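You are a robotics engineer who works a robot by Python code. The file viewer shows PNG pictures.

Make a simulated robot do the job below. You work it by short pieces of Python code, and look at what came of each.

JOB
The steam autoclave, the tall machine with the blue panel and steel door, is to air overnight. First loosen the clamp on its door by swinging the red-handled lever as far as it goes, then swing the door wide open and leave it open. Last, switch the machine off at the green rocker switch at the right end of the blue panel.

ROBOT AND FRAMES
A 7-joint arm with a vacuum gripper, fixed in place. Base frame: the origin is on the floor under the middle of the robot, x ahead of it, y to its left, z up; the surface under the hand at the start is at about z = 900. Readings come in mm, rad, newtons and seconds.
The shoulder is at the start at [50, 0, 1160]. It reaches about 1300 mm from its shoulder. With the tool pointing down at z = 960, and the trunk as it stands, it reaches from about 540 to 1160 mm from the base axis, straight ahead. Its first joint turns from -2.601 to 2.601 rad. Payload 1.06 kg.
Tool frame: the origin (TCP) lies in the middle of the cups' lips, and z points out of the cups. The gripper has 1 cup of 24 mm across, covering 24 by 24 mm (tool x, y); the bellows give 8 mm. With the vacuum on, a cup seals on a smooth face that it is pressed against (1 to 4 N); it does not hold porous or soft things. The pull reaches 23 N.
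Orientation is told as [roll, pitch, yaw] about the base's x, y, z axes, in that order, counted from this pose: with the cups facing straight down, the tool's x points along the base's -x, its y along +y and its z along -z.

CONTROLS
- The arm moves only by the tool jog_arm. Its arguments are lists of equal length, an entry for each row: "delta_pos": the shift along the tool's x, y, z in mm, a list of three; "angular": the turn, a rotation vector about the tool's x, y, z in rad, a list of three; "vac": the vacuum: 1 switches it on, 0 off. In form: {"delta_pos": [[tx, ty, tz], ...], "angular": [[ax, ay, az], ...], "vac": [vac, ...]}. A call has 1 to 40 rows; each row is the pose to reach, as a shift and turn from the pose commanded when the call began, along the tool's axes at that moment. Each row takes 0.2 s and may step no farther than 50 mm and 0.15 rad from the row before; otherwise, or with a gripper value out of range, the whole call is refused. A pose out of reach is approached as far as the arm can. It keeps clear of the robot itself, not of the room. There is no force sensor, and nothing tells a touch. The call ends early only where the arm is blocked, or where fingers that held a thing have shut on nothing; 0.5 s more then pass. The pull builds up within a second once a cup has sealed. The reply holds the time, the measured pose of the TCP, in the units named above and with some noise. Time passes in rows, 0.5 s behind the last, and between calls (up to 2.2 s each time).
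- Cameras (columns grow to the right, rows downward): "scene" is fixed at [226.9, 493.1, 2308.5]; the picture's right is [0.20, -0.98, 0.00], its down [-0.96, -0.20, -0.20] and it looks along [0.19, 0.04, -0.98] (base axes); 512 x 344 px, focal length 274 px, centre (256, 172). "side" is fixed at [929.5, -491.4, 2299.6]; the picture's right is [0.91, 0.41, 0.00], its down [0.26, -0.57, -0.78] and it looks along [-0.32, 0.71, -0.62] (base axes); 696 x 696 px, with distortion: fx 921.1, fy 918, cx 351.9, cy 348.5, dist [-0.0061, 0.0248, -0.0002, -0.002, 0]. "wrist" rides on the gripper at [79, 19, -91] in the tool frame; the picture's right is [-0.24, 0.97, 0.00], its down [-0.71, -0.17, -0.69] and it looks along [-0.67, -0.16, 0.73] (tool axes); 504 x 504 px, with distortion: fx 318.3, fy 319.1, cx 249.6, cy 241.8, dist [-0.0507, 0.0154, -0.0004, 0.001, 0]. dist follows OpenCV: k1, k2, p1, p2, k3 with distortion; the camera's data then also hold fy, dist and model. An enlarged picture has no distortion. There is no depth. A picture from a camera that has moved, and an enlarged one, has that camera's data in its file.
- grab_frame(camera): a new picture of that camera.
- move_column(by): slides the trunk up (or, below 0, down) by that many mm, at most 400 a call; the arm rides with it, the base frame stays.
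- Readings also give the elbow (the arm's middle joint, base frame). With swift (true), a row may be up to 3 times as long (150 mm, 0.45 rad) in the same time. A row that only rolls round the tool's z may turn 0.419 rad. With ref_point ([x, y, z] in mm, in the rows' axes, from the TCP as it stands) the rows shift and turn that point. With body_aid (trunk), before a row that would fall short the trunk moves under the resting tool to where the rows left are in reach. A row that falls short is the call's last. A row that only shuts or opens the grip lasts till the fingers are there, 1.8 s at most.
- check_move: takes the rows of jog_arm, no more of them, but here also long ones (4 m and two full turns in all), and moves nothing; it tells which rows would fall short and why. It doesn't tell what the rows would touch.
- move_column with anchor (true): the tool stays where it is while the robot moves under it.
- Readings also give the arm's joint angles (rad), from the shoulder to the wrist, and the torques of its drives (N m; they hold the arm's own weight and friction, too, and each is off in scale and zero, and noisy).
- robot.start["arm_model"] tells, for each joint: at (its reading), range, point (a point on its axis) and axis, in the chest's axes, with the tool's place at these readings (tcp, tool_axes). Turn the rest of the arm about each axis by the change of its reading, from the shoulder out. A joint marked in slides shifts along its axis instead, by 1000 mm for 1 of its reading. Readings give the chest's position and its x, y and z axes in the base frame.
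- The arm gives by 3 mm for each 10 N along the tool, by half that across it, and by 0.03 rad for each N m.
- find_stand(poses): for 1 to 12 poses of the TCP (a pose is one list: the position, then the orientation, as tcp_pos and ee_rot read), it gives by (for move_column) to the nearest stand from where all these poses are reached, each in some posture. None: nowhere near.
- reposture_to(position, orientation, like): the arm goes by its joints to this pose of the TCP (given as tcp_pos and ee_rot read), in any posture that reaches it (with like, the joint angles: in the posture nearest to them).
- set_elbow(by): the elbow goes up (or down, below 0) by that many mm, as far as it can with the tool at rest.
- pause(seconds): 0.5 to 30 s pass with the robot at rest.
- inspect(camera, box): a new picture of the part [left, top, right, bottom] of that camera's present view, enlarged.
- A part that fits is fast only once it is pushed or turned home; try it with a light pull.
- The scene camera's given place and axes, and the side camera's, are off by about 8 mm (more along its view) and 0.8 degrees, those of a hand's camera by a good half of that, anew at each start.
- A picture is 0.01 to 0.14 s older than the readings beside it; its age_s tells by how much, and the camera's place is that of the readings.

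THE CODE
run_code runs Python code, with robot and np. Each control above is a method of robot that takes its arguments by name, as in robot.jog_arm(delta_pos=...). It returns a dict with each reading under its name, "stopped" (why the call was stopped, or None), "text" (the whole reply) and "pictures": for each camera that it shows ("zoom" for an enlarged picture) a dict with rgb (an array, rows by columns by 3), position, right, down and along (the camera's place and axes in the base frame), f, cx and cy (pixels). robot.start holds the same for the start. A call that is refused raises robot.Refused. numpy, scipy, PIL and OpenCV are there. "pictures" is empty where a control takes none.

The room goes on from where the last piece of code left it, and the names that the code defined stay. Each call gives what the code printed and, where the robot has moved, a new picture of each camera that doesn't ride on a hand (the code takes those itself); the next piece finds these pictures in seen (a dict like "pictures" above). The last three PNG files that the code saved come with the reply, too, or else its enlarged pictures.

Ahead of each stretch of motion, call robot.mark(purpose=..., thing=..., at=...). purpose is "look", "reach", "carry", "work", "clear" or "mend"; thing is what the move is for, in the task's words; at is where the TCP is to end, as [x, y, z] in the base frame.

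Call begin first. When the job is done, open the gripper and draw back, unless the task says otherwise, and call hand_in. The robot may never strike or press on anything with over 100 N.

Request:
begin()

```text
The code runs in /workdir/runs/start0.
t: 0.0
tcp_pos: [935.4, 56.2, 1130.7]
ee_rot: [0.0, -0.001, 0.0]
joint angles: [-0.063, 1.752, 0.272, 0.15, 0.0, -1.752, 0.063]
joint torques: [-0.25, 24.22, 7.28, 2.27, -0.04, 0.27, 0.15]
elbow: [837.1, 51.6, 1303.2]
trunk travel left (down, up): [-655.0, 55.0]
chest position: [-0.6, 0.4, 1159.7]
chest axes: [[1.0, 0.0, 0.0], [0.0, 1.0, -0.0001], [0.0, 0.0001, 1.0]]
at 0 s; pictures: scene, side
```

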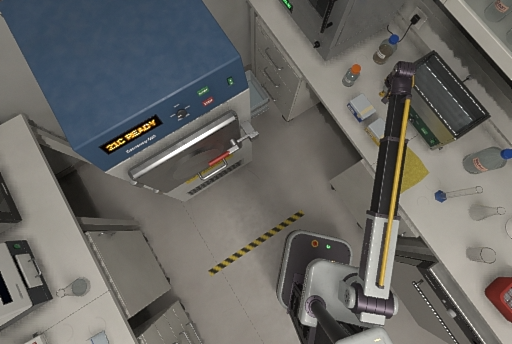

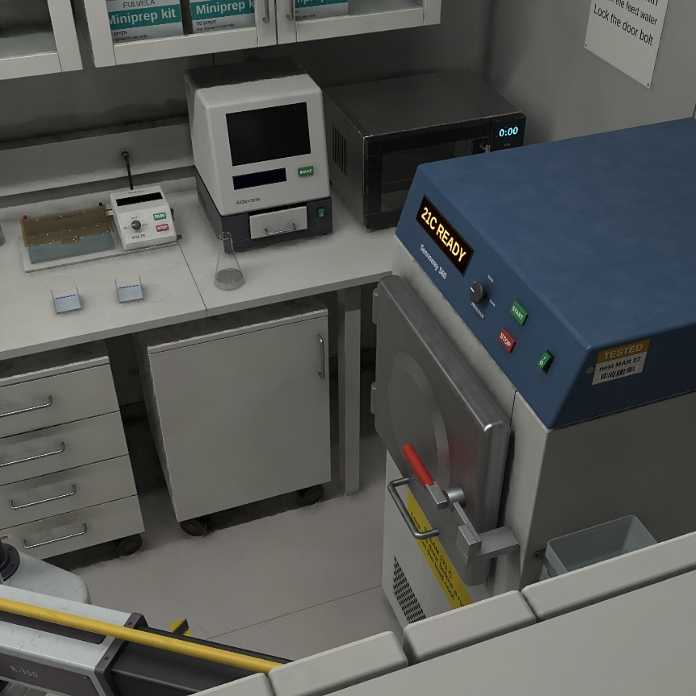

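```python
import json
from PIL import Image
s=robot.start
for k,v in s.items():
    if k!='pictures': print(k, v)
for k,p in s['pictures'].items():
    print(k,{a:b for a,b in p.items() if a!='rgb'})
def sv(p,n): Image.fromarray(p['rgb']).save(n)
z1=robot.inspect(camera='side',box=[360,400,560,600])['pictures']['zoom']; sv(z1,'z1.png')
z2=robot.inspect(camera='scene',box=[120,90,280,210])['pictures']['zoom']; sv(z2,'z2.png')
z3=robot.inspect(camera='side',box=[340,230,660,650])['pictures']['zoom']; sv(z3,'z3.png')
for p in (z1,z2,z3): print(p['rgb'].shape,{a:b for a,b in p.items() if a!='rgb'})
```

```text
stopped None
text t: 0.0
tcp_pos: [935.4, 56.2, 1130.7]
ee_rot: [0.0, -0.001, 0.0]
joint angles: [-0.063, 1.752, 0.272, 0.15, 0.0, -1.752, 0.063]
joint torques: [-0.25, 24.22, 7.28, 2.27, -0.04, 0.27, 0.15]
elbow: [837.1, 51.6, 1303.2]
trunk travel left (down, up): [-655.0, 55.0]
chest position: [-0.6, 0.4, 1159.7]
chest axes: [[1.0, 0.0, 0.0], [0.0, 1.0, -0.0001], [0.0, 0.0001, 1.0]]
t 0.0
tcp_pos [935.4, 56.2, 1130.7]
ee_rot [0.0, -0.001, 0.0]
joint angles [-0.063, 1.752, 0.272, 0.15, 0.0, -1.752, 0.063]
joint torques [-0.25, 24.22, 7.28, 2.27, -0.04, 0.27, 0.15]
elbow [837.1, 51.6, 1303.2]
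trunk travel left (down, up) [-655.0, 55.0]
chest position [-0.6, 0.4, 1159.7]
chest axes [[1.0, 0.0, 0.0], [0.0, 1.0, -0.0001], [0.0, 0.0001, 1.0]]
arm_model {'at': [-0.06283, 1.75318, 0.27157, 0.15045, 0.0, -1.75318, 0.06301], 'range': [[-2.56563, 2.56563], [0.66323, 2.40855], [0.0, 0.31416], [0.0, 0.31416], [-2.86234, 2.86234], [-2.00713, 2.00713], [-3.00197, 3.00197]], 'point': [[49.9, -0.1, -129.9], [49.9, -0.1, 0.1], [669.8, 39.0, 114.6], [837.1, 49.5, 145.6], [837.1, 49.5, 145.6], [935.3, 55.7, 163.7], [935.3, 55.7, 98.7]], 'axis': [[0.0, 0.0001, -1.0], [0.0629, -0.998, -0.0001], [0.9815, 0.0618, 0.1814], [0.9815, 0.0618, 0.1814], [0.9815, 0.0618, 0.1814], [0.0629, -0.998, 0.0], [0.0001, 0.0, -1.0]], 'slides': [False, False, True, True, False, False, False], 'tcp': [935.3, 55.7, -29.3], 'tool_axes': [[-1.0, 0.0001, -0.0001], [0.0001, 1.0, 0.0], [0.0001, 0.0, -1.0]]}
scene {'position': array([ 226.9,  493.1, 2308.5]), 'right': array([ 0.2043, -0.9789,  0.    ]), 'down': array([-0.96  , -0.2004, -0.1958]), 'along': array([ 0.1917,  0.04  , -0.9806]), 'f': 274.1, 'cx': 256.0, 'cy': 172.0, 'age_s': 0.02}
wrist {'position': array([ 857. ,   74.9, 1221.3]), 'right': array([2.346e-01, 9.720e-01, 3.000e-04]), 'down': array([ 0.709 , -0.1714,  0.684 ]), 'along': array([ 0.665 , -0.1603, -0.7294]), 'f': 318.3, 'cx': 249.6, 'cy': 241.8, 'fy': 319.1, 'dist': array([-0.0507,  0.0154, -0.0004,  0.001 ,  0.    ]), 'model': 'radial', 'age_s': 0.026}
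side {'position': array([ 929.5, -491.4, 2299.6]), 'right': array([0.9119, 0.4103, 0.    ]), 'down': array([ 0.2562, -0.5695, -0.781 ]), 'along': array([-0.3205,  0.7122, -0.6245]), 'f': 921.1, 'cx': 351.9, 'cy': 348.5, 'fy': 918.0, 'dist': array([-0.0061,  0.0248, -0.0002, -0.002 ,  0.    ]), 'model': 'radial', 'age_s': 0.04}
(696, 696, 3) {'position': array([ 929.5, -491.4, 2299.6]), 'right': array([0.9119, 0.4103, 0.    ]), 'down': array([ 0.2562, -0.5695, -0.781 ]), 'along': array([-0.3205,  0.7122, -0.6245]), 'f': 3188.9, 'cx': -27.2, 'cy': -179.0, 'age_s': 0.04}
(344, 512, 3) {'position': array([ 226.9,  493.1, 2308.5]), 'right': array([ 0.2043, -0.9789,  0.    ]), 'down': array([-0.96  , -0.2004, -0.1958]), 'along': array([ 0.1917,  0.04  , -0.9806]), 'f': 785.7, 'cx': 416.5, 'cy': 235.1, 'age_s': 0.02}
(696, 696, 3) {'position': array([ 929.5, -491.4, 2299.6]), 'right': array([0.9119, 0.4103, 0.    ]), 'down': array([ 0.2562, -0.5695, -0.781 ]), 'along': array([-0.3205,  0.7122, -0.6245]), 'f': 1518.5, 'cx': 115.6, 'cy': 196.2, 'age_s': 0.04}
at 0 s; pictures: z1.png, z2.png, z3.png
```

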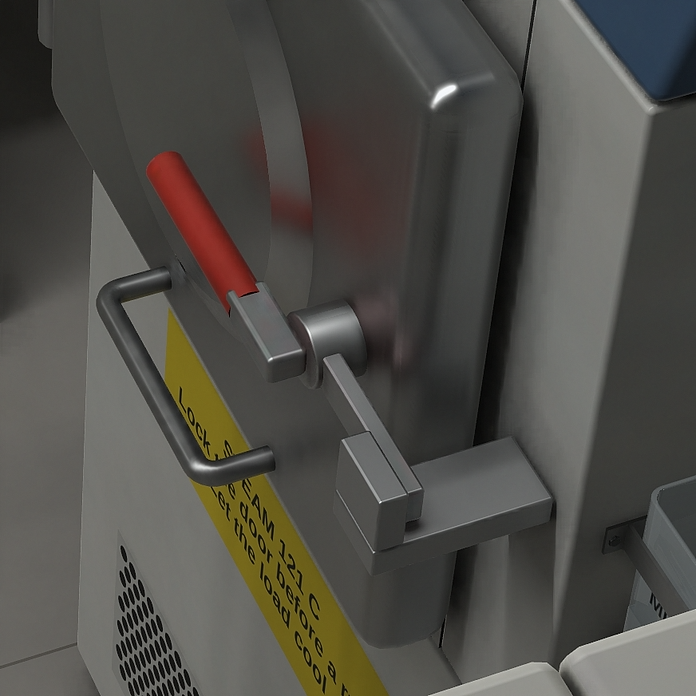

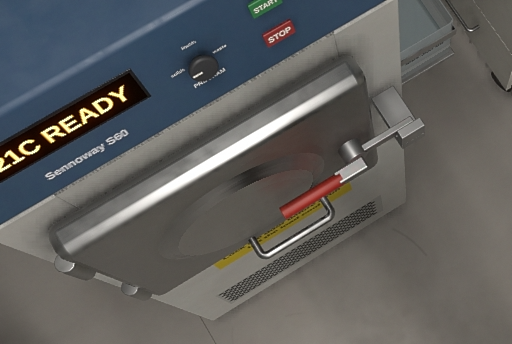

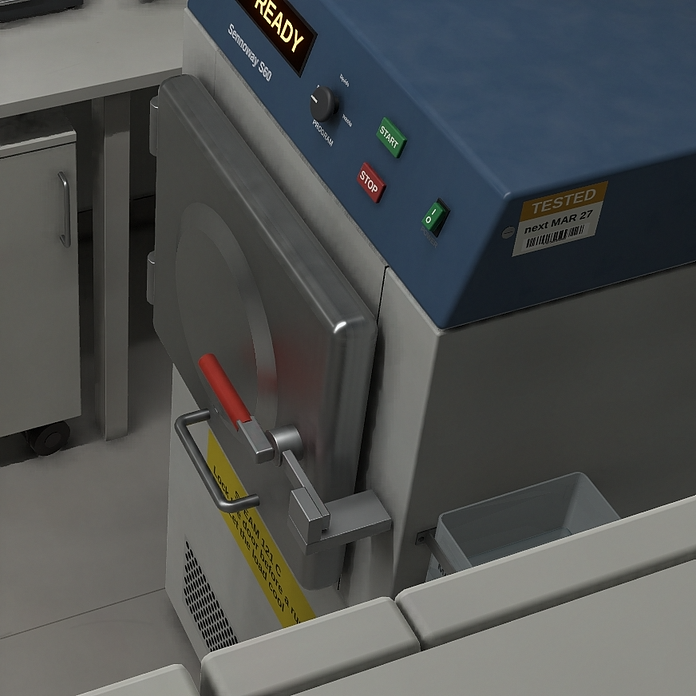

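```python
Z={}
def insp(cam,box,n,scale=1):
    p=robot.inspect(camera=cam,box=box)['pictures']['zoom']; Z[n]=p
    im=Image.fromarray(p['rgb'])
    if scale!=1: im=im.resize((im.width*scale,im.height*scale),Image.LANCZOS)
    im.save(n+'.png'); p['scale']=scale
    return p
Z['z1']=z1;Z['z2']=z2;Z['z3']=z3
insp('scene',[185,122,271,180],'a1',2)
insp('side',[410,460,526,576],'a2',1)
insp('scene',[110,150,196,208],'a3',2)
sv(s['pictures']['wrist'],'w0.png')
```

```text
at 0 s; pictures: a2.png, a3.png, w0.png
```

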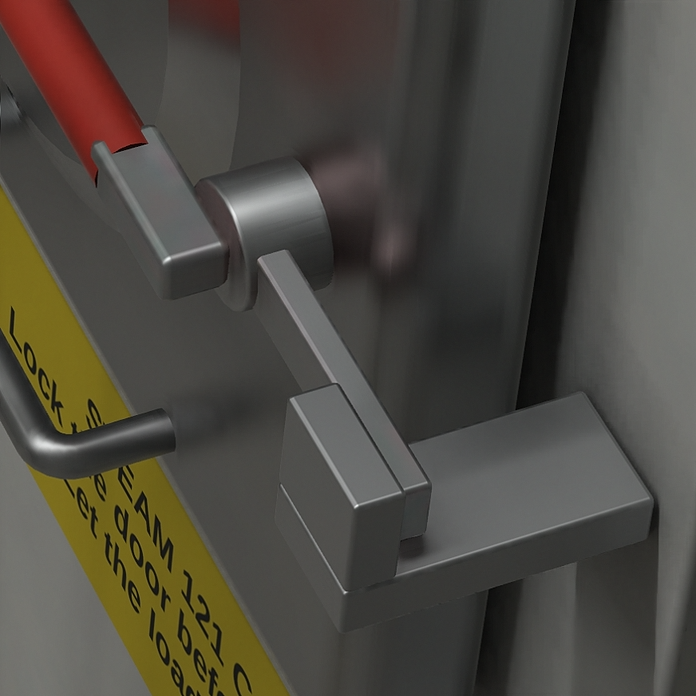

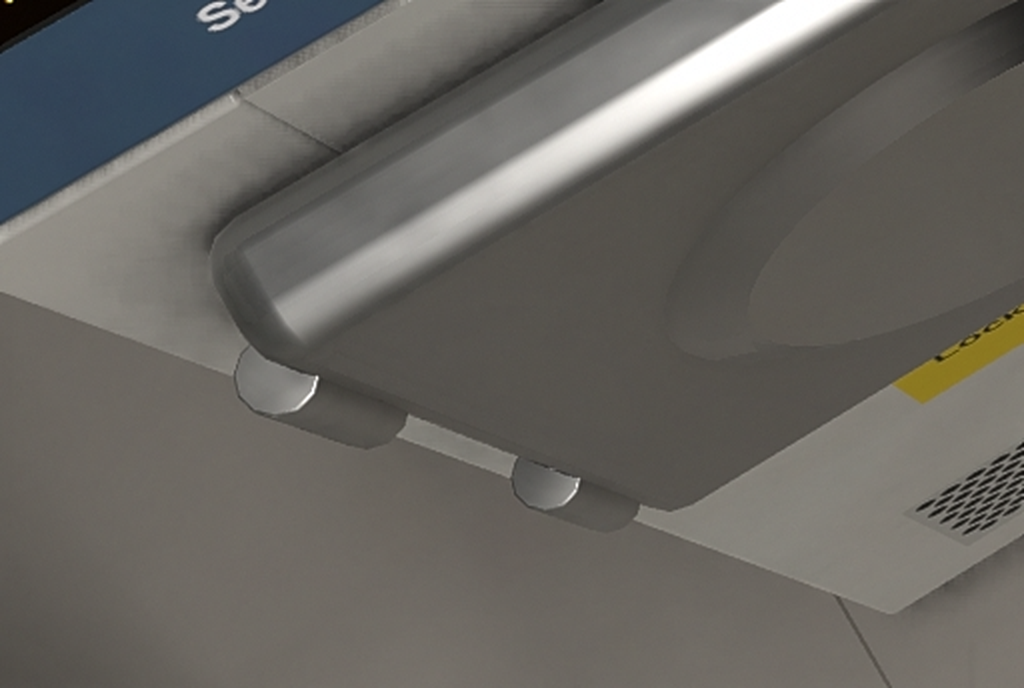

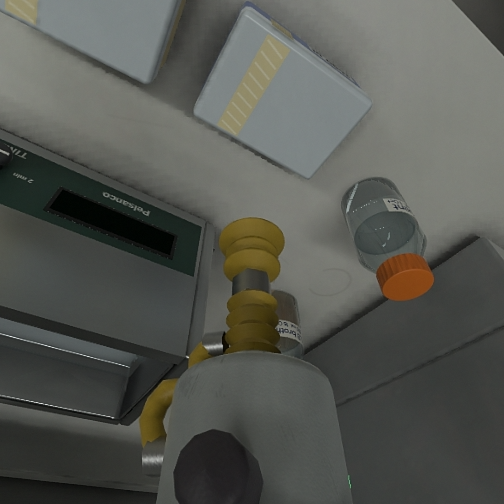

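View /workdir/runs/start0/a1.png

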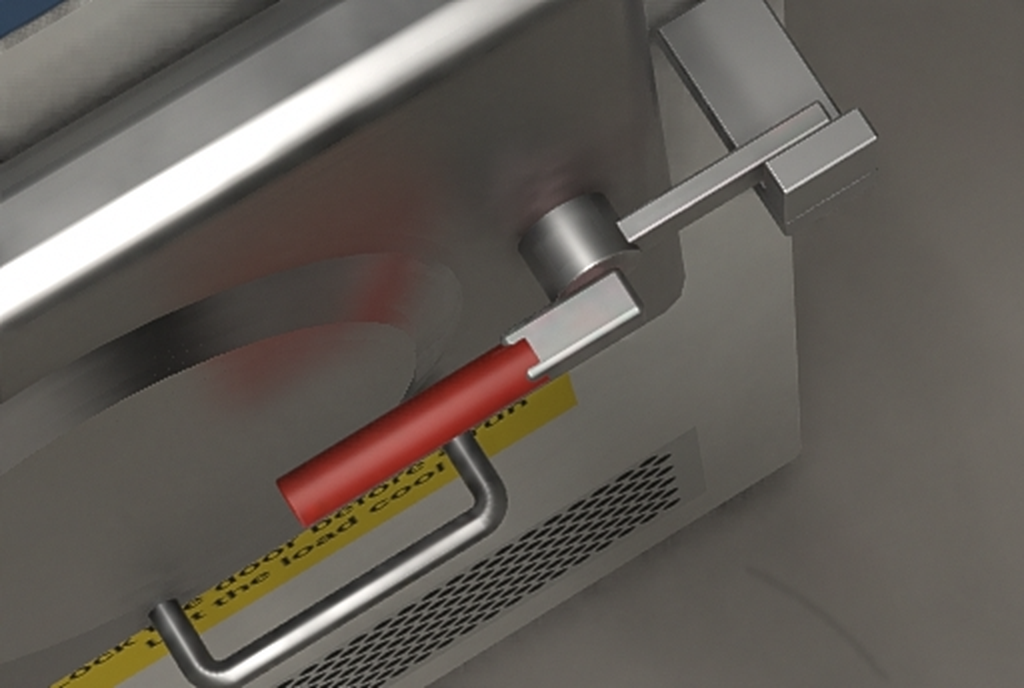

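```python
import cv2
np.set_printoptions(precision=3,suppress=True,linewidth=150)
def ray(p,u,v):
    sc=p.get('scale',1)
    u=(u+0.5)/sc-0.5; v=(v+0.5)/sc-0.5
    if 'dist' in p:
        K=np.array([[p['f'],0,p['cx']],[0,p['fy'],p['cy']],[0,0,1]])
        x,y=cv2.undistortPoints(np.array([[[u,v]]],float),K,np.array(p['dist']))[0,0]
    else:
        x=(u-p['cx'])/p['f'];y=(v-p['cy'])/p['f']
    d=x*p['right']+y*p['down']+p['along']
    return np.array(p['position']),d/np.linalg.norm(d)
def proj(p,X):
    d=np.array(X,float)-p['position']
    x=d@p['right']/(d@p['along']);y=d@p['down']/(d@p['along'])
    if 'dist' in p:
        k1,k2,p1,p2,k3=p['dist'];r2=x*x+y*y;c=1+k1*r2+k2*r2*r2
        x,y=x*c+2*p1*x*y+p2*(r2+2*x*x),y*c+p1*(r2+2*y*y)+2*p2*x*y
    sc=p.get('scale',1)
    return (np.array([x*p['f']+p['cx'],y*p.get('fy',p['f'])+p['cy']])+0.5)*sc-0.5
def tri(*obs):
    A=np.zeros((3,3));b=np.zeros(3);rs=[ray(Z[n],u,v) for n,u,v in obs]
    for o,d in rs:
        M=np.eye(3)-np.outer(d,d);A+=M;b+=M@o
    X=np.linalg.solve(A,b)
    return X,[round(float(np.linalg.norm(np.cross(X-o,d))),1) for o,d in rs]
P={
'lip_ol':(('a2',288,397),('a1',783,193)),
'lip_il':(('a2',335,383),('a1',765,163)),
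'lip_ir':(('a2',403,491),('a1',859,108)),
'lip_or':(('a2',356,505),('a1',878,136)),
'kb_l':(('a2',583,390),('a1',659,30)),
'bolt_hi':(('a2',287,250),('a1',618,223)),
'bolt_ho':(('a2',259,259),('a1',630,241)),
'bolt_ti':(('a2',431,483),('a1',819,101)),
'blk_or':(('a2',164,262),('a1',641,307)),
'blk_ir':(('a2',224,246),('a1',617,270)),
'blk_ol':(('a2',94,144),('a1',530,376)),
'red_tip':(('z1',164,153),('a1',288,497)),
'D_r':(('z1',273,458),('a1',457,437)),
'D_l':(('z1',169,278),('a1',162,604)),
'hinge_top':(('z3',160,99),('a3',276,380)),
'hinge_low':(('z3',156,254),('a3',545,482)),
'stop':(('z3',370,181),('z2',280,35)),
'knob':(('z3',319,104),('z2',204,70)),
}
for k,o in P.items(): print(k,*tri(*o))
insp('scene',[185,60,271,118],'b1',2)
insp('side',[480,290,596,406],'b2',1)
insp('scene',[40,0,330,344],'b3',2)
```

```text
lip_ol [649.533 607.861 986.476] [0.6, 0.6]
lip_il [660.952 618.196 987.336] [0.4, 0.4]
lip_ir [693.162 584.306 989.257] [0.3, 0.3]
lip_or [682.196 573.622 989.328] [0.0, 0.0]
kb_l [725.172 681.039 947.495] [0.1, 0.1]
bolt_hi [626.368 675.599 973.686] [0.2, 0.2]
bolt_ho [619.516 668.761 973.35 ] [0.4, 0.4]
bolt_ti [697.59  602.699 974.969] [0.1, 0.1]
blk_or [592.055 657.786 970.795] [1.0, 1.0]
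blk_ir [606.694 671.849 970.424] [0.3, 0.3]
blk_ol [553.135 697.695 969.254] [0.9, 0.9]
red_tip [480.091 785.444 970.55 ] [1.3, 1.3]
D_r [567.704 758.471 766.471] [1.9, 1.9]
D_l [455.38  878.049 763.034] [1.3, 1.3]
hinge_top [ 302.375 1051.69  1135.769] [2.2, 2.2]
hinge_low [ 301.002 1051.701  861.705] [1.7, 1.7]
stop [ 656.447  772.968 1309.079] [0.8, 0.8]
knob [ 574.159  849.944 1336.549] [2.9, 2.9]
at 0 s; pictures: b1.png, b2.png, b3.png
```

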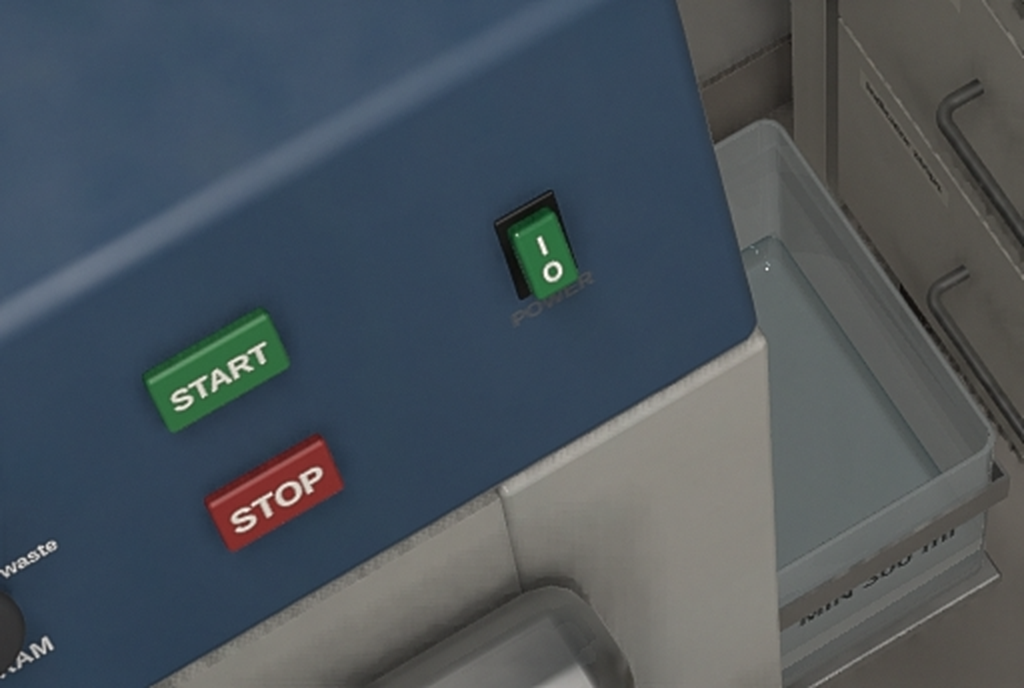

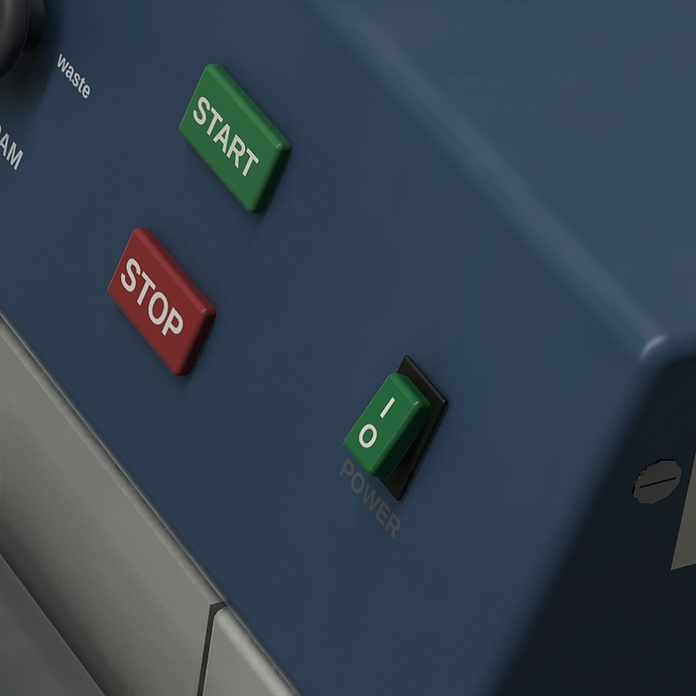

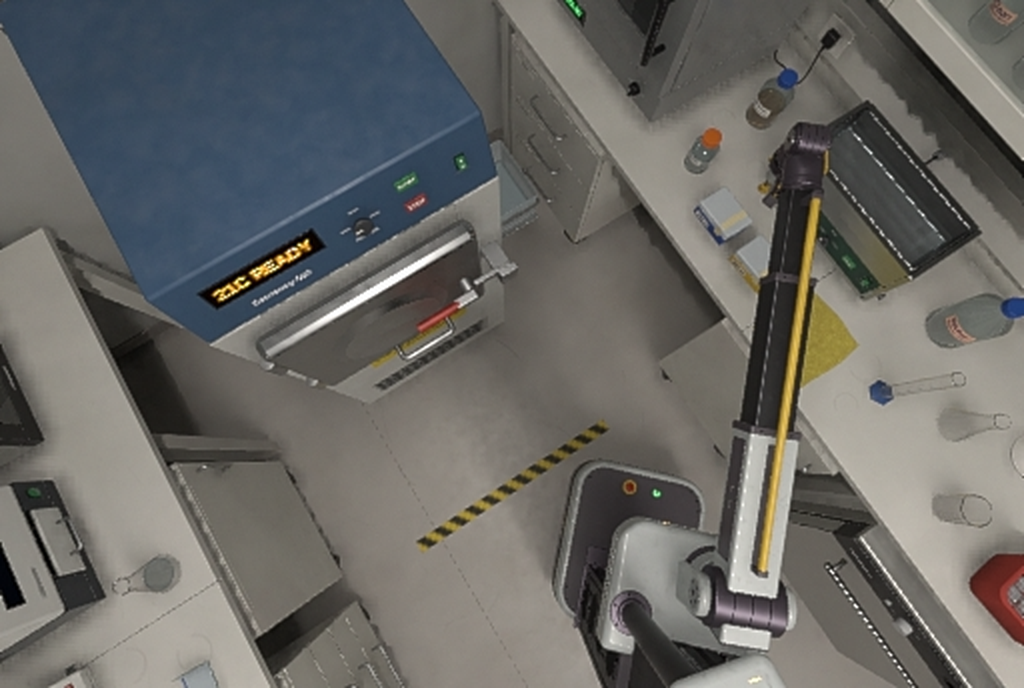

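```python
from scipy.spatial.transform import Rotation as Rot, Slerp
from scipy.optimize import least_squares
ang=np.radians(-46.6)
U=np.array([np.cos(ang),np.sin(ang),0]);O=np.array([np.sin(ang),-np.cos(ang),0]);K=np.array([0,0,1.])
H=np.array([302,1052,0.])
def loc(X): d=np.array(X)-H; return np.array([d@U,d@O,d[2]])
def glob(u,o,z): return H+u*U+o*O+z*K
P.update({
'swO':(('b2',368,436),('b1',553,271)),
'swI':(('b2',387,407),('b1',542,246)),
'bez_tl':(('b2',406,355),('b1',495,221)),
'bez_tr':(('b2',447,401),('b1',553,190)),
'seam':(('b2',216,604),('b1',500,490)),
'start_tl':(('b2',210,66),('b1',146,380)),
'start_br':(('b2',252,211),('b1',290,365)),
'stop_bl':(('b2',108,288),('b1',233,552)),
'stop_br':(('b2',178,375),('b1',343,483)),
'pan_br':(('z3',441,330),('b1',760,335)),
'pan_tr':(('z3',508,196),('b3',479,113)),
'pan_bl':(('z3',186,8),('b3',210,343)),
})
for k,o in P.items():
    X,e=tri(*o); print(k,X,loc(X),e)
am=s['arm_model']
def fk(q,chest=np.array([-0.6,0.4,1159.7]),pts=False):
    R=np.eye(3);t=np.zeros(3);out=[]
    for i in range(7):
        a=np.array(am['axis'][i]);a=a/np.linalg.norm(a);p=np.array(am['point'][i]);d=q[i]-am['at'][i]
        if am['slides'][i]: Ri=np.eye(3);ti=a*d*1000
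        else: Ri=Rot.from_rotvec(a*d).as_matrix();ti=p-Ri@p
        t=R@ti+t;R=R@Ri
        out.append(R@p+t+chest)
    T=R@np.array(am['tcp'])+t+chest;Rt=R@np.array(am['tool_axes']).T
    return (T,Rt,out) if pts else (T,Rt)
print(fk(s['joint angles']))
insp('scene',[370,50,456,108],'c1',2)
insp('side',[430,370,546,486],'c2',1)
insp('scene',[195,100,281,158],'c3',2)
```

```text
lip_ol [649.533 607.861 986.476] [561.486  52.653 986.476] [0.6, 0.6]
lip_il [660.952 618.196 987.336] [561.822  37.256 987.336] [0.4, 0.4]
lip_ir [693.162 584.306 989.257] [608.577  37.139 989.257] [0.3, 0.3]
lip_or [682.196 573.622 989.328] [608.805  52.447 989.328] [0.0, 0.0]
kb_l [725.172 681.039 947.495] [560.288 -52.583 947.495] [0.1, 0.1]
bolt_hi [626.368 675.599 973.686] [496.352  22.943 973.686] [0.2, 0.2]
bolt_ho [619.516 668.761 973.35 ] [496.613  32.62  973.35 ] [0.4, 0.4]
bolt_ti [697.59  602.699 974.969] [598.256  21.284 974.969] [0.1, 0.1]
blk_or [592.055 657.786 970.795] [485.719  60.113 970.795] [1.0, 1.0]
blk_ir [606.694 671.849 970.424] [485.559  39.814 970.424] [0.3, 0.3]
blk_ol [553.135 697.695 969.254] [429.981  60.97  969.254] [0.9, 0.9]
red_tip [480.091 785.444 970.55 ] [316.037  53.75  970.55 ] [1.3, 1.3]
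D_r [567.704 758.471 766.471] [395.833   8.626 766.471] [1.9, 1.9]
D_l [455.38  878.049 763.034] [231.774   8.078 763.034] [1.3, 1.3]
hinge_top [ 302.375 1051.69  1135.769] [   0.483   -0.06  1135.769] [2.2, 2.2]
hinge_low [ 301.002 1051.701  861.705] [ -0.468   0.931 861.705] [1.7, 1.7]
stop [ 656.447  772.968 1309.079] [ 446.274  -65.812 1309.079] [0.8, 0.8]
knob [ 574.159  849.944 1336.549] [ 333.806  -58.913 1336.549] [2.9, 2.9]
swO [ 737.112  695.444 1342.283] [ 558.024  -71.156 1342.283] [1.8, 1.8]
swI [ 740.32   699.011 1350.969] [ 557.638  -75.938 1350.969] [1.8, 1.8]
bez_tl [ 741.035  713.646 1358.986] [ 547.495  -86.513 1358.986] [2.2, 2.2]
bez_tr [ 755.99   698.274 1358.827] [ 568.939  -86.817 1358.827] [1.7, 1.7]
seam [ 699.286  713.793 1252.866] [ 518.703  -56.281 1252.866] [2.0, 2.0]
start_tl [ 657.975  804.18  1372.904] [ 424.646  -88.368 1372.904] [2.8, 2.8]
start_br [ 682.562  767.925 1352.538] [ 467.881  -81.322 1352.538] [2.0, 2.0]
stop_bl [ 639.669  786.54  1297.483] [ 424.884  -62.948 1297.483] [1.8, 1.8]
stop_br [ 670.711  756.16  1297.344] [ 468.286  -64.628 1297.344] [2.3, 2.3]
pan_br [ 775.346  637.895 1255.826] [ 626.108  -59.395 1255.826] [0.3, 0.3]
pan_tr [ 809.758  676.472 1410.224] [ 621.723 -110.904 1410.224] [1.9, 1.9]
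pan_bl [ 311.46  1120.513 1242.681] [ -43.28   -53.948 1242.681] [5.3, 5.3]
(array([ 934.863,   56.262, 1129.349]), array([[-1., -0.,  0.],
       [-0.,  1.,  0.],
       [-0., -0., -1.]]))
at 0 s; pictures: c1.png, c2.png, c3.png
```

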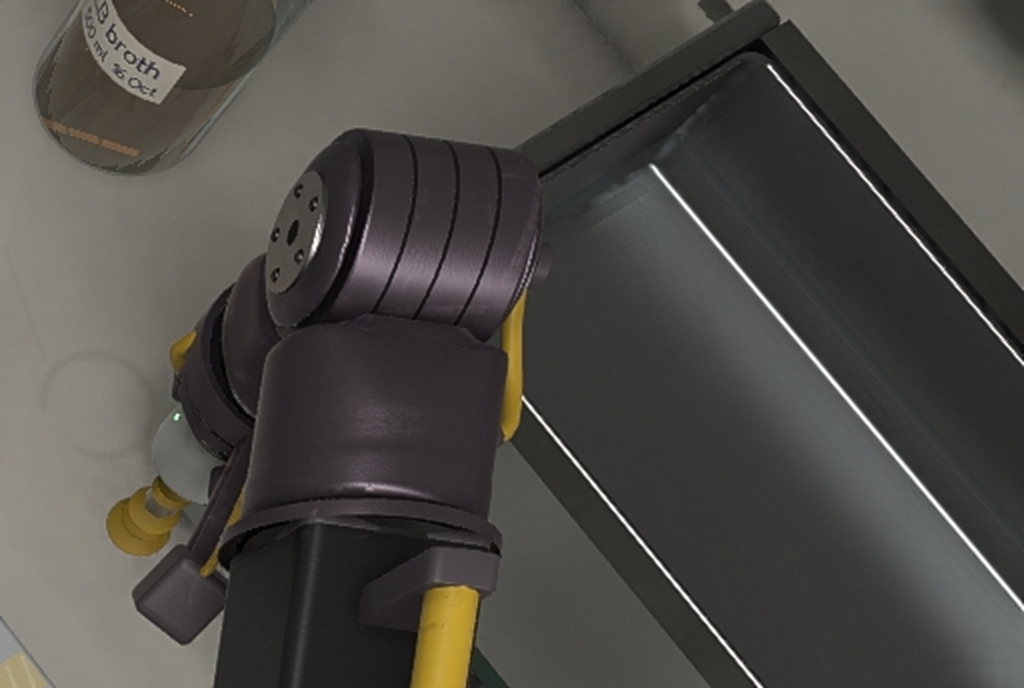

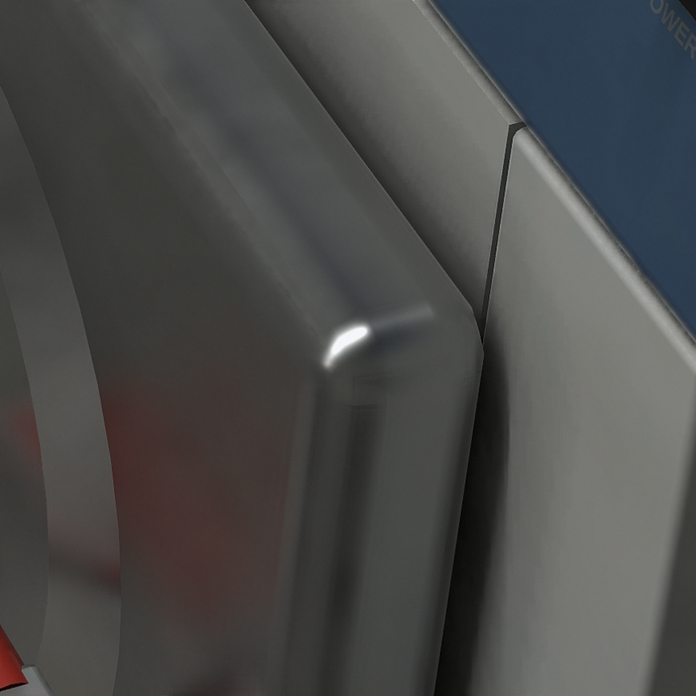

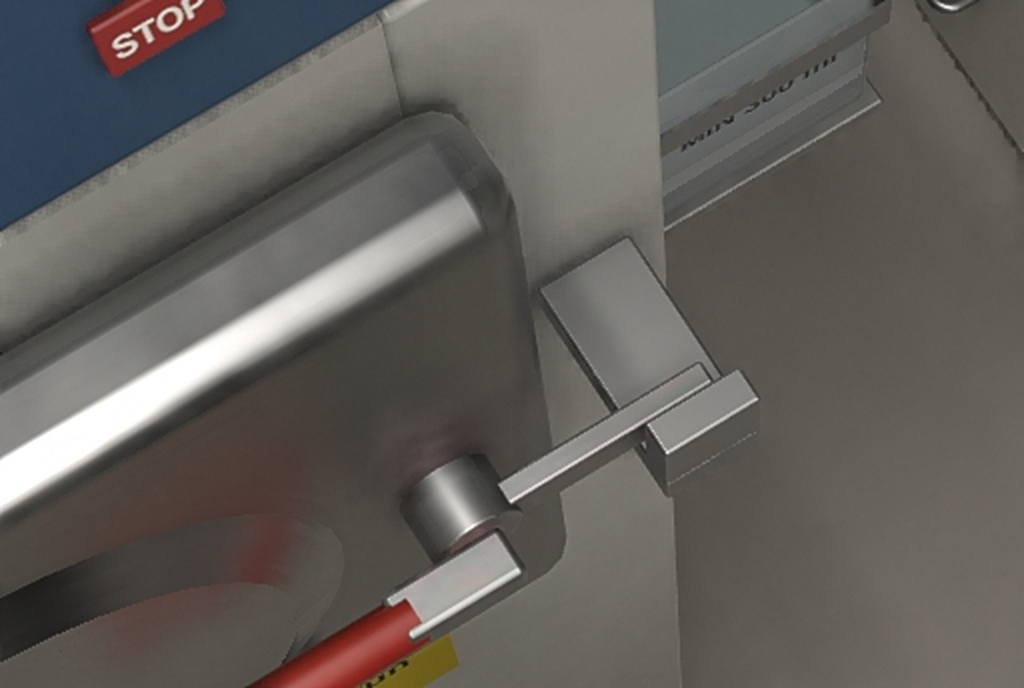

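```python
print(proj(Z['c1'],s['tcp_pos']), proj(Z['c1'],[935,56,1323]))
for k,o in {'top_o':(('c2',366,328),('c3',470,195)),'top_i':(('c2',430,309),('c3',430,140))}.items():
    X,e=tri(*o); print(k,X,loc(X),e)
def onplane(n,u,v,nrm,p0):
    o,d=ray(Z[n],u,v); return o+d*((np.array(p0)-o)@nrm)/(d@nrm)
for nm,(n,u,v),oo in [('hubL',('a1',519,245),6),('hubR',('a1',610,205),6),('hubT',('a2',285,157),6),('hubR2',('a2',333,250),6),('domeR',('a1',464,295),6),('domeR2',('c2',121,560),6),('domeL',('a3',665,320),6),('domeinR',('a1',415,355),20),('domeinR2',('c2',48,560),20),('domeinL',('a3',750,310),20),('doorBR',('c3',565,555),0),('doorBL',('a3',680,511),3),('doorB',('z1',385,648),0)]:
    print(nm,loc(onplane(n,u,v,O,glob(0,oo,0))))
Z['sc0']=s['pictures']['scene'];Z['sd0']=s['pictures']['side'];Z['w0']=s['pictures']['wrist']
for k,o in {'bench_flask':(('sc0',80,287),('sd0',229,280)),'cab_tr':(('b3',170,463),('sd0',328,310)),'cab_br':(('b3',278,460),('sd0',330,478)),'cab_bl':(('b3',341,580),('sd0',180,522)),'tape':(('b3',421,546),('sd0',180,623))}.items():
    X,e=tri(*o); print(k,X,loc(X),e)
for uv in [(45,228),(270,680)]: print('bench edge',loc(onplane('b3',*uv,K,[0,0,900])))
for uv in [(497,0),(720,315)]: print('bench edge R',loc(onplane('b3',*uv,K,[0,0,900])))
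# gripper profile from wrist picture
w=Z['w0'];T=np.array(s['tcp_pos'])
for zz in [0,10,20,30,40,50,60]:
    print(zz,proj(w,T+[0,0,zz]),[proj(w,T+[-r*0.972,r*0.235,zz]).round() for r in (12,20,25)])
```

```text
[111.634 523.455] [366.185 251.114]
top_o [ 668.866  681.485 1186.888] [ 521.276  -11.979 1186.888] [0.5, 0.5]
top_i [ 684.978  699.35  1186.649] [ 519.366  -35.961 1186.649] [1.6, 1.6]
hubL [455.972   6.    964.532]
hubR [500.291   6.    948.552]
hubT [457.247   6.    970.956]
hubR2 [495.385   6.    966.345]
domeR [425.638   6.    942.724]
domeR2 [417.632   6.    995.76 ]
domeL [105.315   6.    995.142]
domeinR [393.655  20.    948.445]
domeinR2 [392.632  20.    976.216]
domeinL [136.692  20.    993.242]
doorBR [529.798  -0.    743.122]
doorBL [ 14.241   3.    717.922]
doorB [545.002  -0.    762.929]
bench_flask [-240.677 1287.983  861.115] [-544.326  232.154  861.115] [1.8, 1.8]
cab_tr [   3.108 1416.466  747.885] [-470.177  -33.252  747.885] [6.5, 6.5]
cab_br [   6.895 1400.106   71.913] [-455.688  -24.763   71.913] [7.2, 7.2]
cab_bl [-373.776 1052.874   35.845] [-464.952  490.401   35.845] [8.1, 8.1]
tape [-209.917  786.294  -58.101] [-158.676  554.509  -58.101] [2.7, 2.7]
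bench edge [-417.076 -748.311  900.   ]
bench edge [-398.943  582.597  900.   ]
bench edge R [1014.061 -721.732  900.   ]
bench edge R [1011.726  419.246  900.   ]
0 [250.097 233.43 ] [array([250., 208.]), array([250., 189.]), array([250., 176.])]
10 [250.137 252.052] [array([250., 226.]), array([250., 207.]), array([250., 194.])]
20 [250.185 273.205] [array([250., 247.]), array([250., 228.]), array([250., 214.])]
30 [250.243 297.407] [array([250., 272.]), array([250., 252.]), array([250., 238.])]
40 [250.315 325.318] [array([250., 300.]), array([250., 281.]), array([250., 267.])]
50 [250.404 357.79 ] [array([250., 334.]), array([251., 315.]), array([251., 302.])]
60 [250.517 395.938] [array([251., 375.]), array([251., 357.]), array([251., 345.])]
at 0 s; pictures: none, as the robot has not moved
```

```python
R0=np.diag([-1.,1,-1])
def Rof(e): return Rot.from_euler('xyz',e).as_matrix()@R0
def eof(R): return Rot.from_matrix(R@R0.T).as_euler('xyz')
def nrm(v): v=np.array(v,float); return v/np.linalg.norm(v)
def frame(z,x):
    z=nrm(z);x=nrm(np.array(x)-z*(np.array(x)@z));return np.column_stack([x,np.cross(z,x),z])
def rot(ax,deg): return Rot.from_rotvec(nrm(ax)*np.radians(deg)).as_matrix()
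cmd={'T':np.array(s['tcp_pos']),'R':Rof(s['ee_rot'])}; last=s; LOG=[s]
def ik(T,R,q0):
    ch=np.array(last['chest position'])
    def f(q):
        t,r=fk(q,ch);return np.r_[t-T,300*Rot.from_matrix(r@R.T).as_rotvec(),0.01*(q-q0)]
    return least_squares(f,np.array(q0,float)).x
def rows(poses,vac):
    dp=[(cmd['R'].T@(T-cmd['T'])).tolist() for T,R in poses]
    an=[Rot.from_matrix(cmd['R'].T@R).as_rotvec().tolist() for T,R in poses]
    if np.isscalar(vac): vac=[vac]*len(poses)
    return dict(delta_pos=dp,angular=an,vac=list(vac))
def sim(poses,every=3,q=None,start=None):
    q=np.array(last['joint angles']) if q is None else q
    pT,pR=(cmd['T'],cmd['R']) if start is None else start; ms=ma=0
    for i,(T,R) in enumerate(poses):
        q=ik(T,R,q); ms=max(ms,np.linalg.norm(T-pT)); ma=max(ma,Rot.from_matrix(pR.T@R).magnitude()); pT,pR=T,R
        if i%every==0 or i==len(poses)-1: print(i,'tcp',loc(T).round(),'wr',loc(T-193*R[:,2]).round(),'cam',loc(T+R@[79,19,-91]).round(),'q',q.round(2))
    print('max step',round(ms,1),round(ma,3)); return q
def go(poses,vac=0):
    global last
    r=robot.jog_arm(**rows(poses,vac)); last=r; LOG.append(r)
    cmd['T'],cmd['R']=np.array(poses[-1][0]),np.array(poses[-1][1])
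    print(r['text']); print('stopped',r['stopped'])
    print('err tool',cmd['R'].T@(np.array(r['tcp_pos'])-cmd['T']),Rot.from_matrix(cmd['R'].T@Rof(r['ee_rot'])).as_rotvec())
    return r
def ease(n,a=0.25,b=0.25):
    t=np.linspace(0,1,2001);v=np.ones_like(t)
    if a>0: v=np.minimum(v,np.sin(np.clip(t/a,0,1)*np.pi/2))
    if b>0: v=np.minimum(v,np.sin(np.clip((1-t)/b,0,1)*np.pi/2))
    c=np.cumsum(v);c=(c-c[0])/(c[-1]-c[0]);return np.interp(np.arange(1,n+1)/n,t,c)
def bez(ctrl,ss):
    from math import comb
    n=len(ctrl)-1;t=np.linspace(0,1,1001)[:,None]
    C=sum(comb(n,i)*t**i*(1-t)**(n-i)*np.array(c) for i,c in enumerate(ctrl))
    L=np.r_[0,np.cumsum(np.linalg.norm(np.diff(C,axis=0),axis=1))]
    return np.column_stack([np.interp(ss*L[-1],L,C[:,k]) for k in range(3)])
def slerp(Ra,Rb,ss): return Slerp([0,1],Rot.from_matrix([Ra,Rb]))(np.clip(ss,0,1)).as_matrix()
tl=np.radians(28)
dl=-np.cos(tl)*K-np.sin(tl)*O
Rl=frame(dl,O)
hc=glob(345,45,982)
Tpre=hc-dl*80
ss=ease(24)
path=list(zip(bez([cmd['T'],glob(560,330,1140),Tpre-dl*80,Tpre],ss),slerp(cmd['R'],Rl,ss)))
q=sim(path)
piv=glob(470,45,982)
arc=[(piv+rot(O,a)@(hc-dl*8-piv),rot(O,a)@Rl) for a in range(0,181,15)]
sim(arc,1,q,path[-1])
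print(robot.check_move(**rows(path,0))['text'])
```

```text
0 tcp [1153.  225. 1131.] wr [1153.  226. 1324.] cam [1085.  270. 1221.] q [-0.07  1.75  0.27  0.15  0.   -1.75  0.06]
3 tcp [1074.  237. 1132.] wr [1070.  246. 1325.] cam [1008.  291. 1219.] q [-0.13  1.77  0.24  0.12  0.01 -1.72  0.06]
6 tcp [ 944.  250. 1133.] wr [ 937.  273. 1324.] cam [ 882.  317. 1215.] q [-0.26  1.8   0.19  0.07  0.03 -1.67  0.08]
9 tcp [ 809.  253. 1133.] wr [ 800.  290. 1322.] cam [ 753.  332. 1208.] q [-0.43  1.81  0.16  0.03  0.02 -1.62  0.14]
12 tcp [ 675.  242. 1130.] wr [ 666.  293. 1316.] cam [ 627.  331. 1197.] q [-0.63  1.82  0.14  0.02 -0.01 -1.54  0.22]
15 tcp [ 544.  213. 1123.] wr [ 536.  278. 1304.] cam [ 504.  311. 1183.] q [-0.84  1.8   0.14  0.02 -0.07 -1.45  0.31]
18 tcp [ 422.  159. 1106.] wr [ 418.  238. 1282.] cam [ 393.  266. 1157.] q [-1.01  1.75  0.17  0.05 -0.13 -1.34  0.37]
21 tcp [ 350.   96. 1070.] wr [ 349.  185. 1241.] cam [ 329.  208. 1115.] q [-1.08  1.68  0.2   0.08 -0.16 -1.23  0.36]
23 tcp [ 345.   83. 1053.] wr [ 345.  173. 1223.] cam [ 326.  195. 1096.] q [-1.08  1.65  0.21  0.09 -0.16 -1.19  0.35]
max step 44.9 0.046
0 tcp [345.  49. 989.] wr [ 345.  139. 1159.] cam [ 326.  161. 1032.] q [-1.07  1.57  0.22  0.1  -0.16 -1.11  0.35]
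1 tcp [347.  49. 956.] wr [ 303.  139. 1121.] cam [318. 161. 993.] q [-1.12  1.52  0.23  0.11 -0.43 -1.16  0.39]
2 tcp [358.  49. 926.] wr [ 273.  139. 1073.] cam [320. 161. 954.] q [-1.15  1.47  0.24  0.12 -0.68 -1.22  0.42]
3 tcp [377.  49. 899.] wr [ 256.  139. 1019.] cam [333. 161. 916.] q [-1.17  1.4   0.25  0.12 -0.91 -1.29  0.43]
4 tcp [401.  49. 877.] wr [254. 139. 962.] cam [354. 161. 882.] q [-1.17  1.34  0.25  0.13 -1.15 -1.35  0.42]
5 tcp [431.  49. 863.] wr [266. 139. 907.] cam [384. 161. 856.] q [-1.16  1.28  0.26  0.13 -1.38 -1.41  0.39]
6 tcp [463.  49. 857.] wr [293. 139. 857.] cam [420. 161. 838.] q [-1.13  1.22  0.26  0.14 -1.61 -1.46  0.35]
7 tcp [496.  49. 859.] wr [331. 139. 815.] cam [459. 161. 830.] q [-1.08  1.17  0.26  0.14 -1.85 -1.5   0.31]
8 tcp [526.  49. 870.] wr [379. 139. 785.] cam [498. 161. 832.] q [-1.03  1.13  0.26  0.14 -2.1  -1.53  0.25]
9 tcp [553.  49. 889.] wr [433. 139. 768.] cam [536. 161. 845.] q [-0.96  1.11  0.26  0.14 -2.36 -1.55  0.19]
10 tcp [575.  49. 913.] wr [490. 139. 766.] cam [570. 161. 866.] q [-0.89  1.1   0.25  0.13 -2.62 -1.55  0.13]
11 tcp [589.  49. 943.] wr [545. 139. 778.] cam [596. 161. 896.] q [-0.82  1.11  0.25  0.13 -2.88 -1.54  0.06]
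12 tcp [595.  49. 975.] wr [595. 139. 805.] cam [614. 161. 932.] q [-0.75  1.14  0.24  0.12 -3.14 -1.52  0.01]
max step 72.0 0.262
every row is in reach
at 0 s; pictures: scene, side
```

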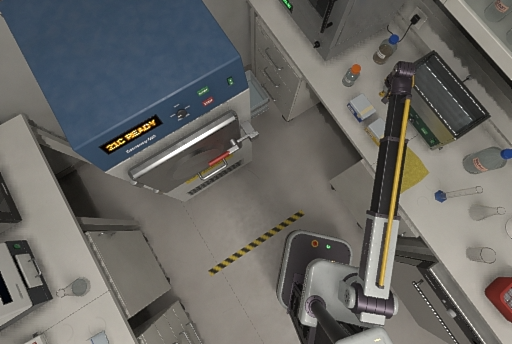

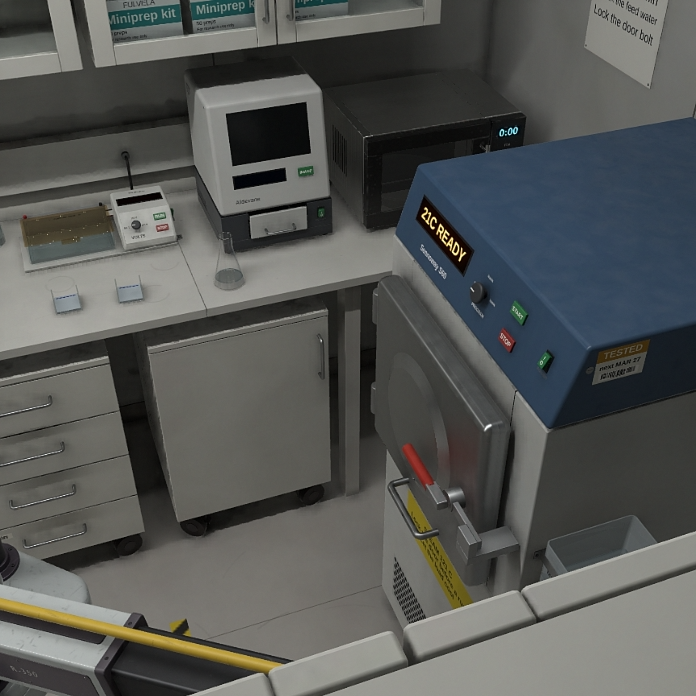

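```python
cands=[Rl@rot([0,0,1],a) for a in (-13.5,0)]
qs=[ik(Tpre,R,q) for R in cands]; print(qs)
Rl=cands[int(np.argmin([abs(x[6]-0.06) for x in qs]))]
path=list(zip(bez([cmd['T'],glob(560,310,1140),Tpre-dl*80,Tpre],ss),slerp(cmd['R'],Rl,ss)))
robot.mark(purpose='reach',thing='red-handled lever',at=Tpre.tolist())
r=go(path)
Z['w1']=robot.grab_frame(camera='wrist')['pictures']['wrist']; sv(Z['w1'],'w1.png')
def around(cam,X,n,half=None):
    p=s['pictures'][cam];u,v=proj(p,X)
    if cam=='scene':
        h=half or 43; return insp(cam,[int(u-h),int(v-h*0.672),int(u+h),int(v+h*0.672)],n,2)
    h=half or 58; return insp(cam,[int(u-h),int(v-h),int(u+h),int(v+h)],n,1)
around('scene',Tpre,'d1');around('side',Tpre,'d2')
for n in('d1','d2'): print(n,proj(Z[n],r['tcp_pos']))
```

```text
[array([-1.081,  1.652,  0.209,  0.087, -0.161, -1.19 ,  0.112]), array([-1.081,  1.652,  0.209,  0.087, -0.161, -1.19 ,  0.348])]
t: 5.2
tcp_pos: [479.0, 743.0, 1053.0]
ee_rot: [-0.117, -0.473, 1.017]
joint angles: [-1.08, 1.653, 0.195, 0.098, -0.157, -1.192, 0.113]
joint torques: [0.39, 22.56, 3.64, -0.64, -0.05, 0.54, 0.13]
elbow: [368.8, 593.8, 1214.6]
joints allow a turn about the tool's z of: [2.793, -2.967]
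trunk travel left (down, up): [-655.0, 55.0]
chest position: [-0.6, 0.5, 1159.7]
chest axes: [[1.0, 0.0, -0.0001], [0.0, 1.0, -0.0001], [0.0001, 0.0001, 1.0]]
stopped None
err tool [ 1.083 -0.898 -0.861] [-0.004  0.002  0.005]
d1 [523.771 352.409]
d2 [346.319 350.778]
at 5 s; pictures: scene, side, w1.png, d1.png, d2.png
```

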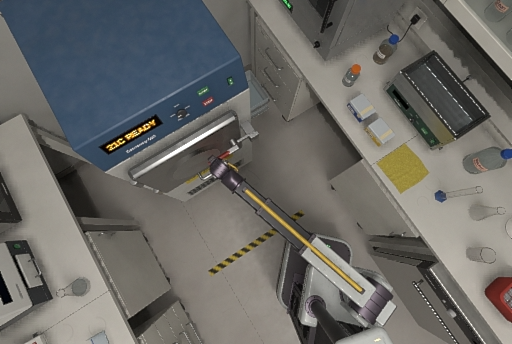

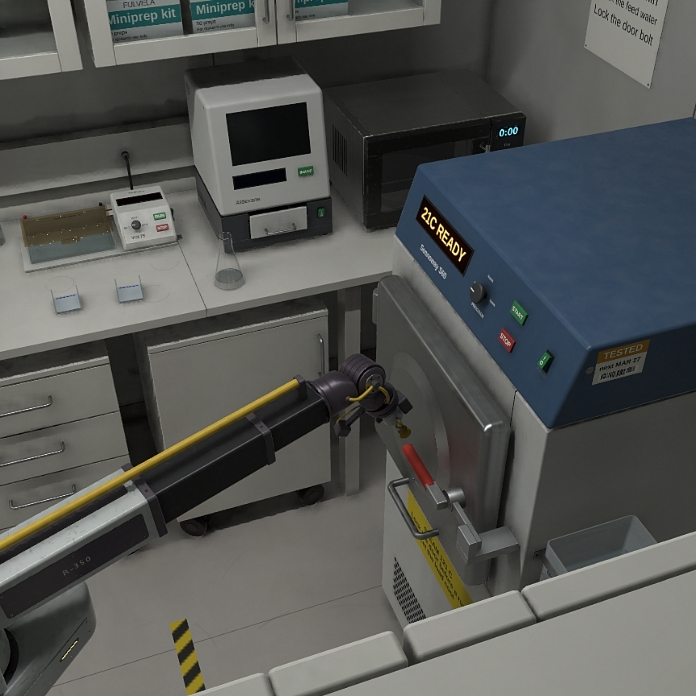

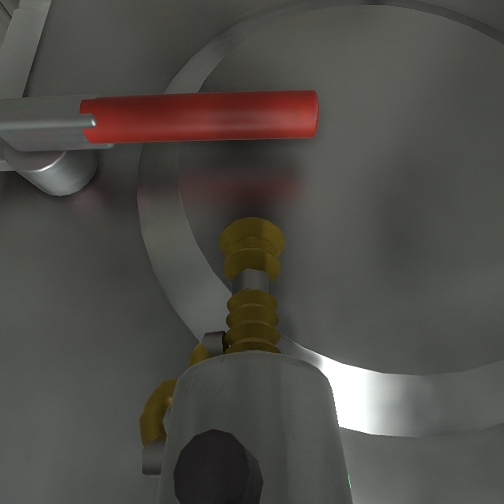

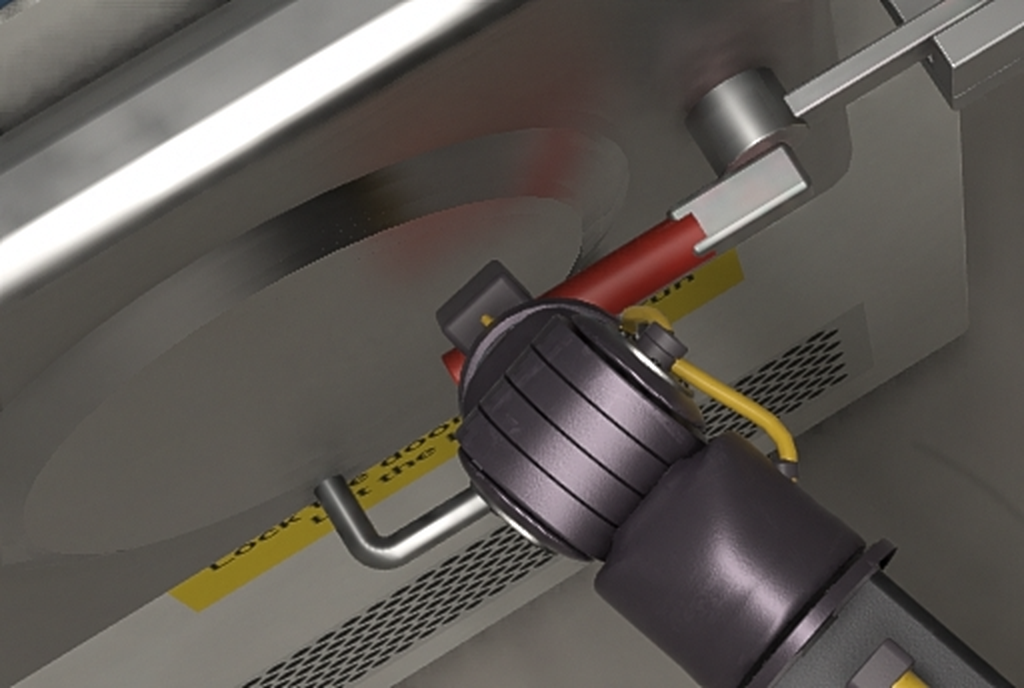

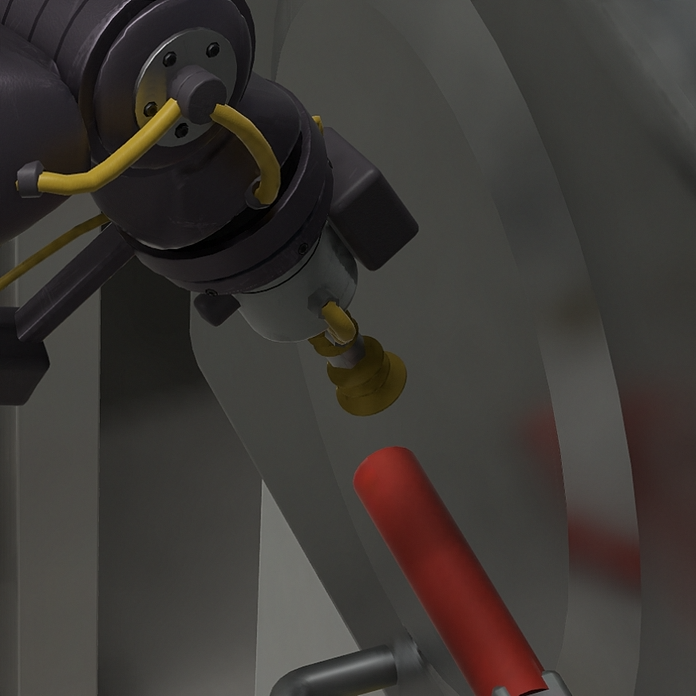

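```python
insp('wrist',[0,60,168,228],'e1',2)
insp('wrist',[170,70,370,290],'e2',2)
insp('side',[310,335,426,451],'e3',1)
print(proj(Z['e2'],last['tcp_pos']))
T,R,pts=fk(last['joint angles'],pts=True);print(T,pts[5],proj(Z['e3'],pts[5]))
```

```text
[408.504 765.807]
[ 477.469  742.231 1052.671] [ 412.355  679.871 1223.318] [280.979 215.98 ]
at 5 s; pictures: e1.png, e2.png, e3.png
```

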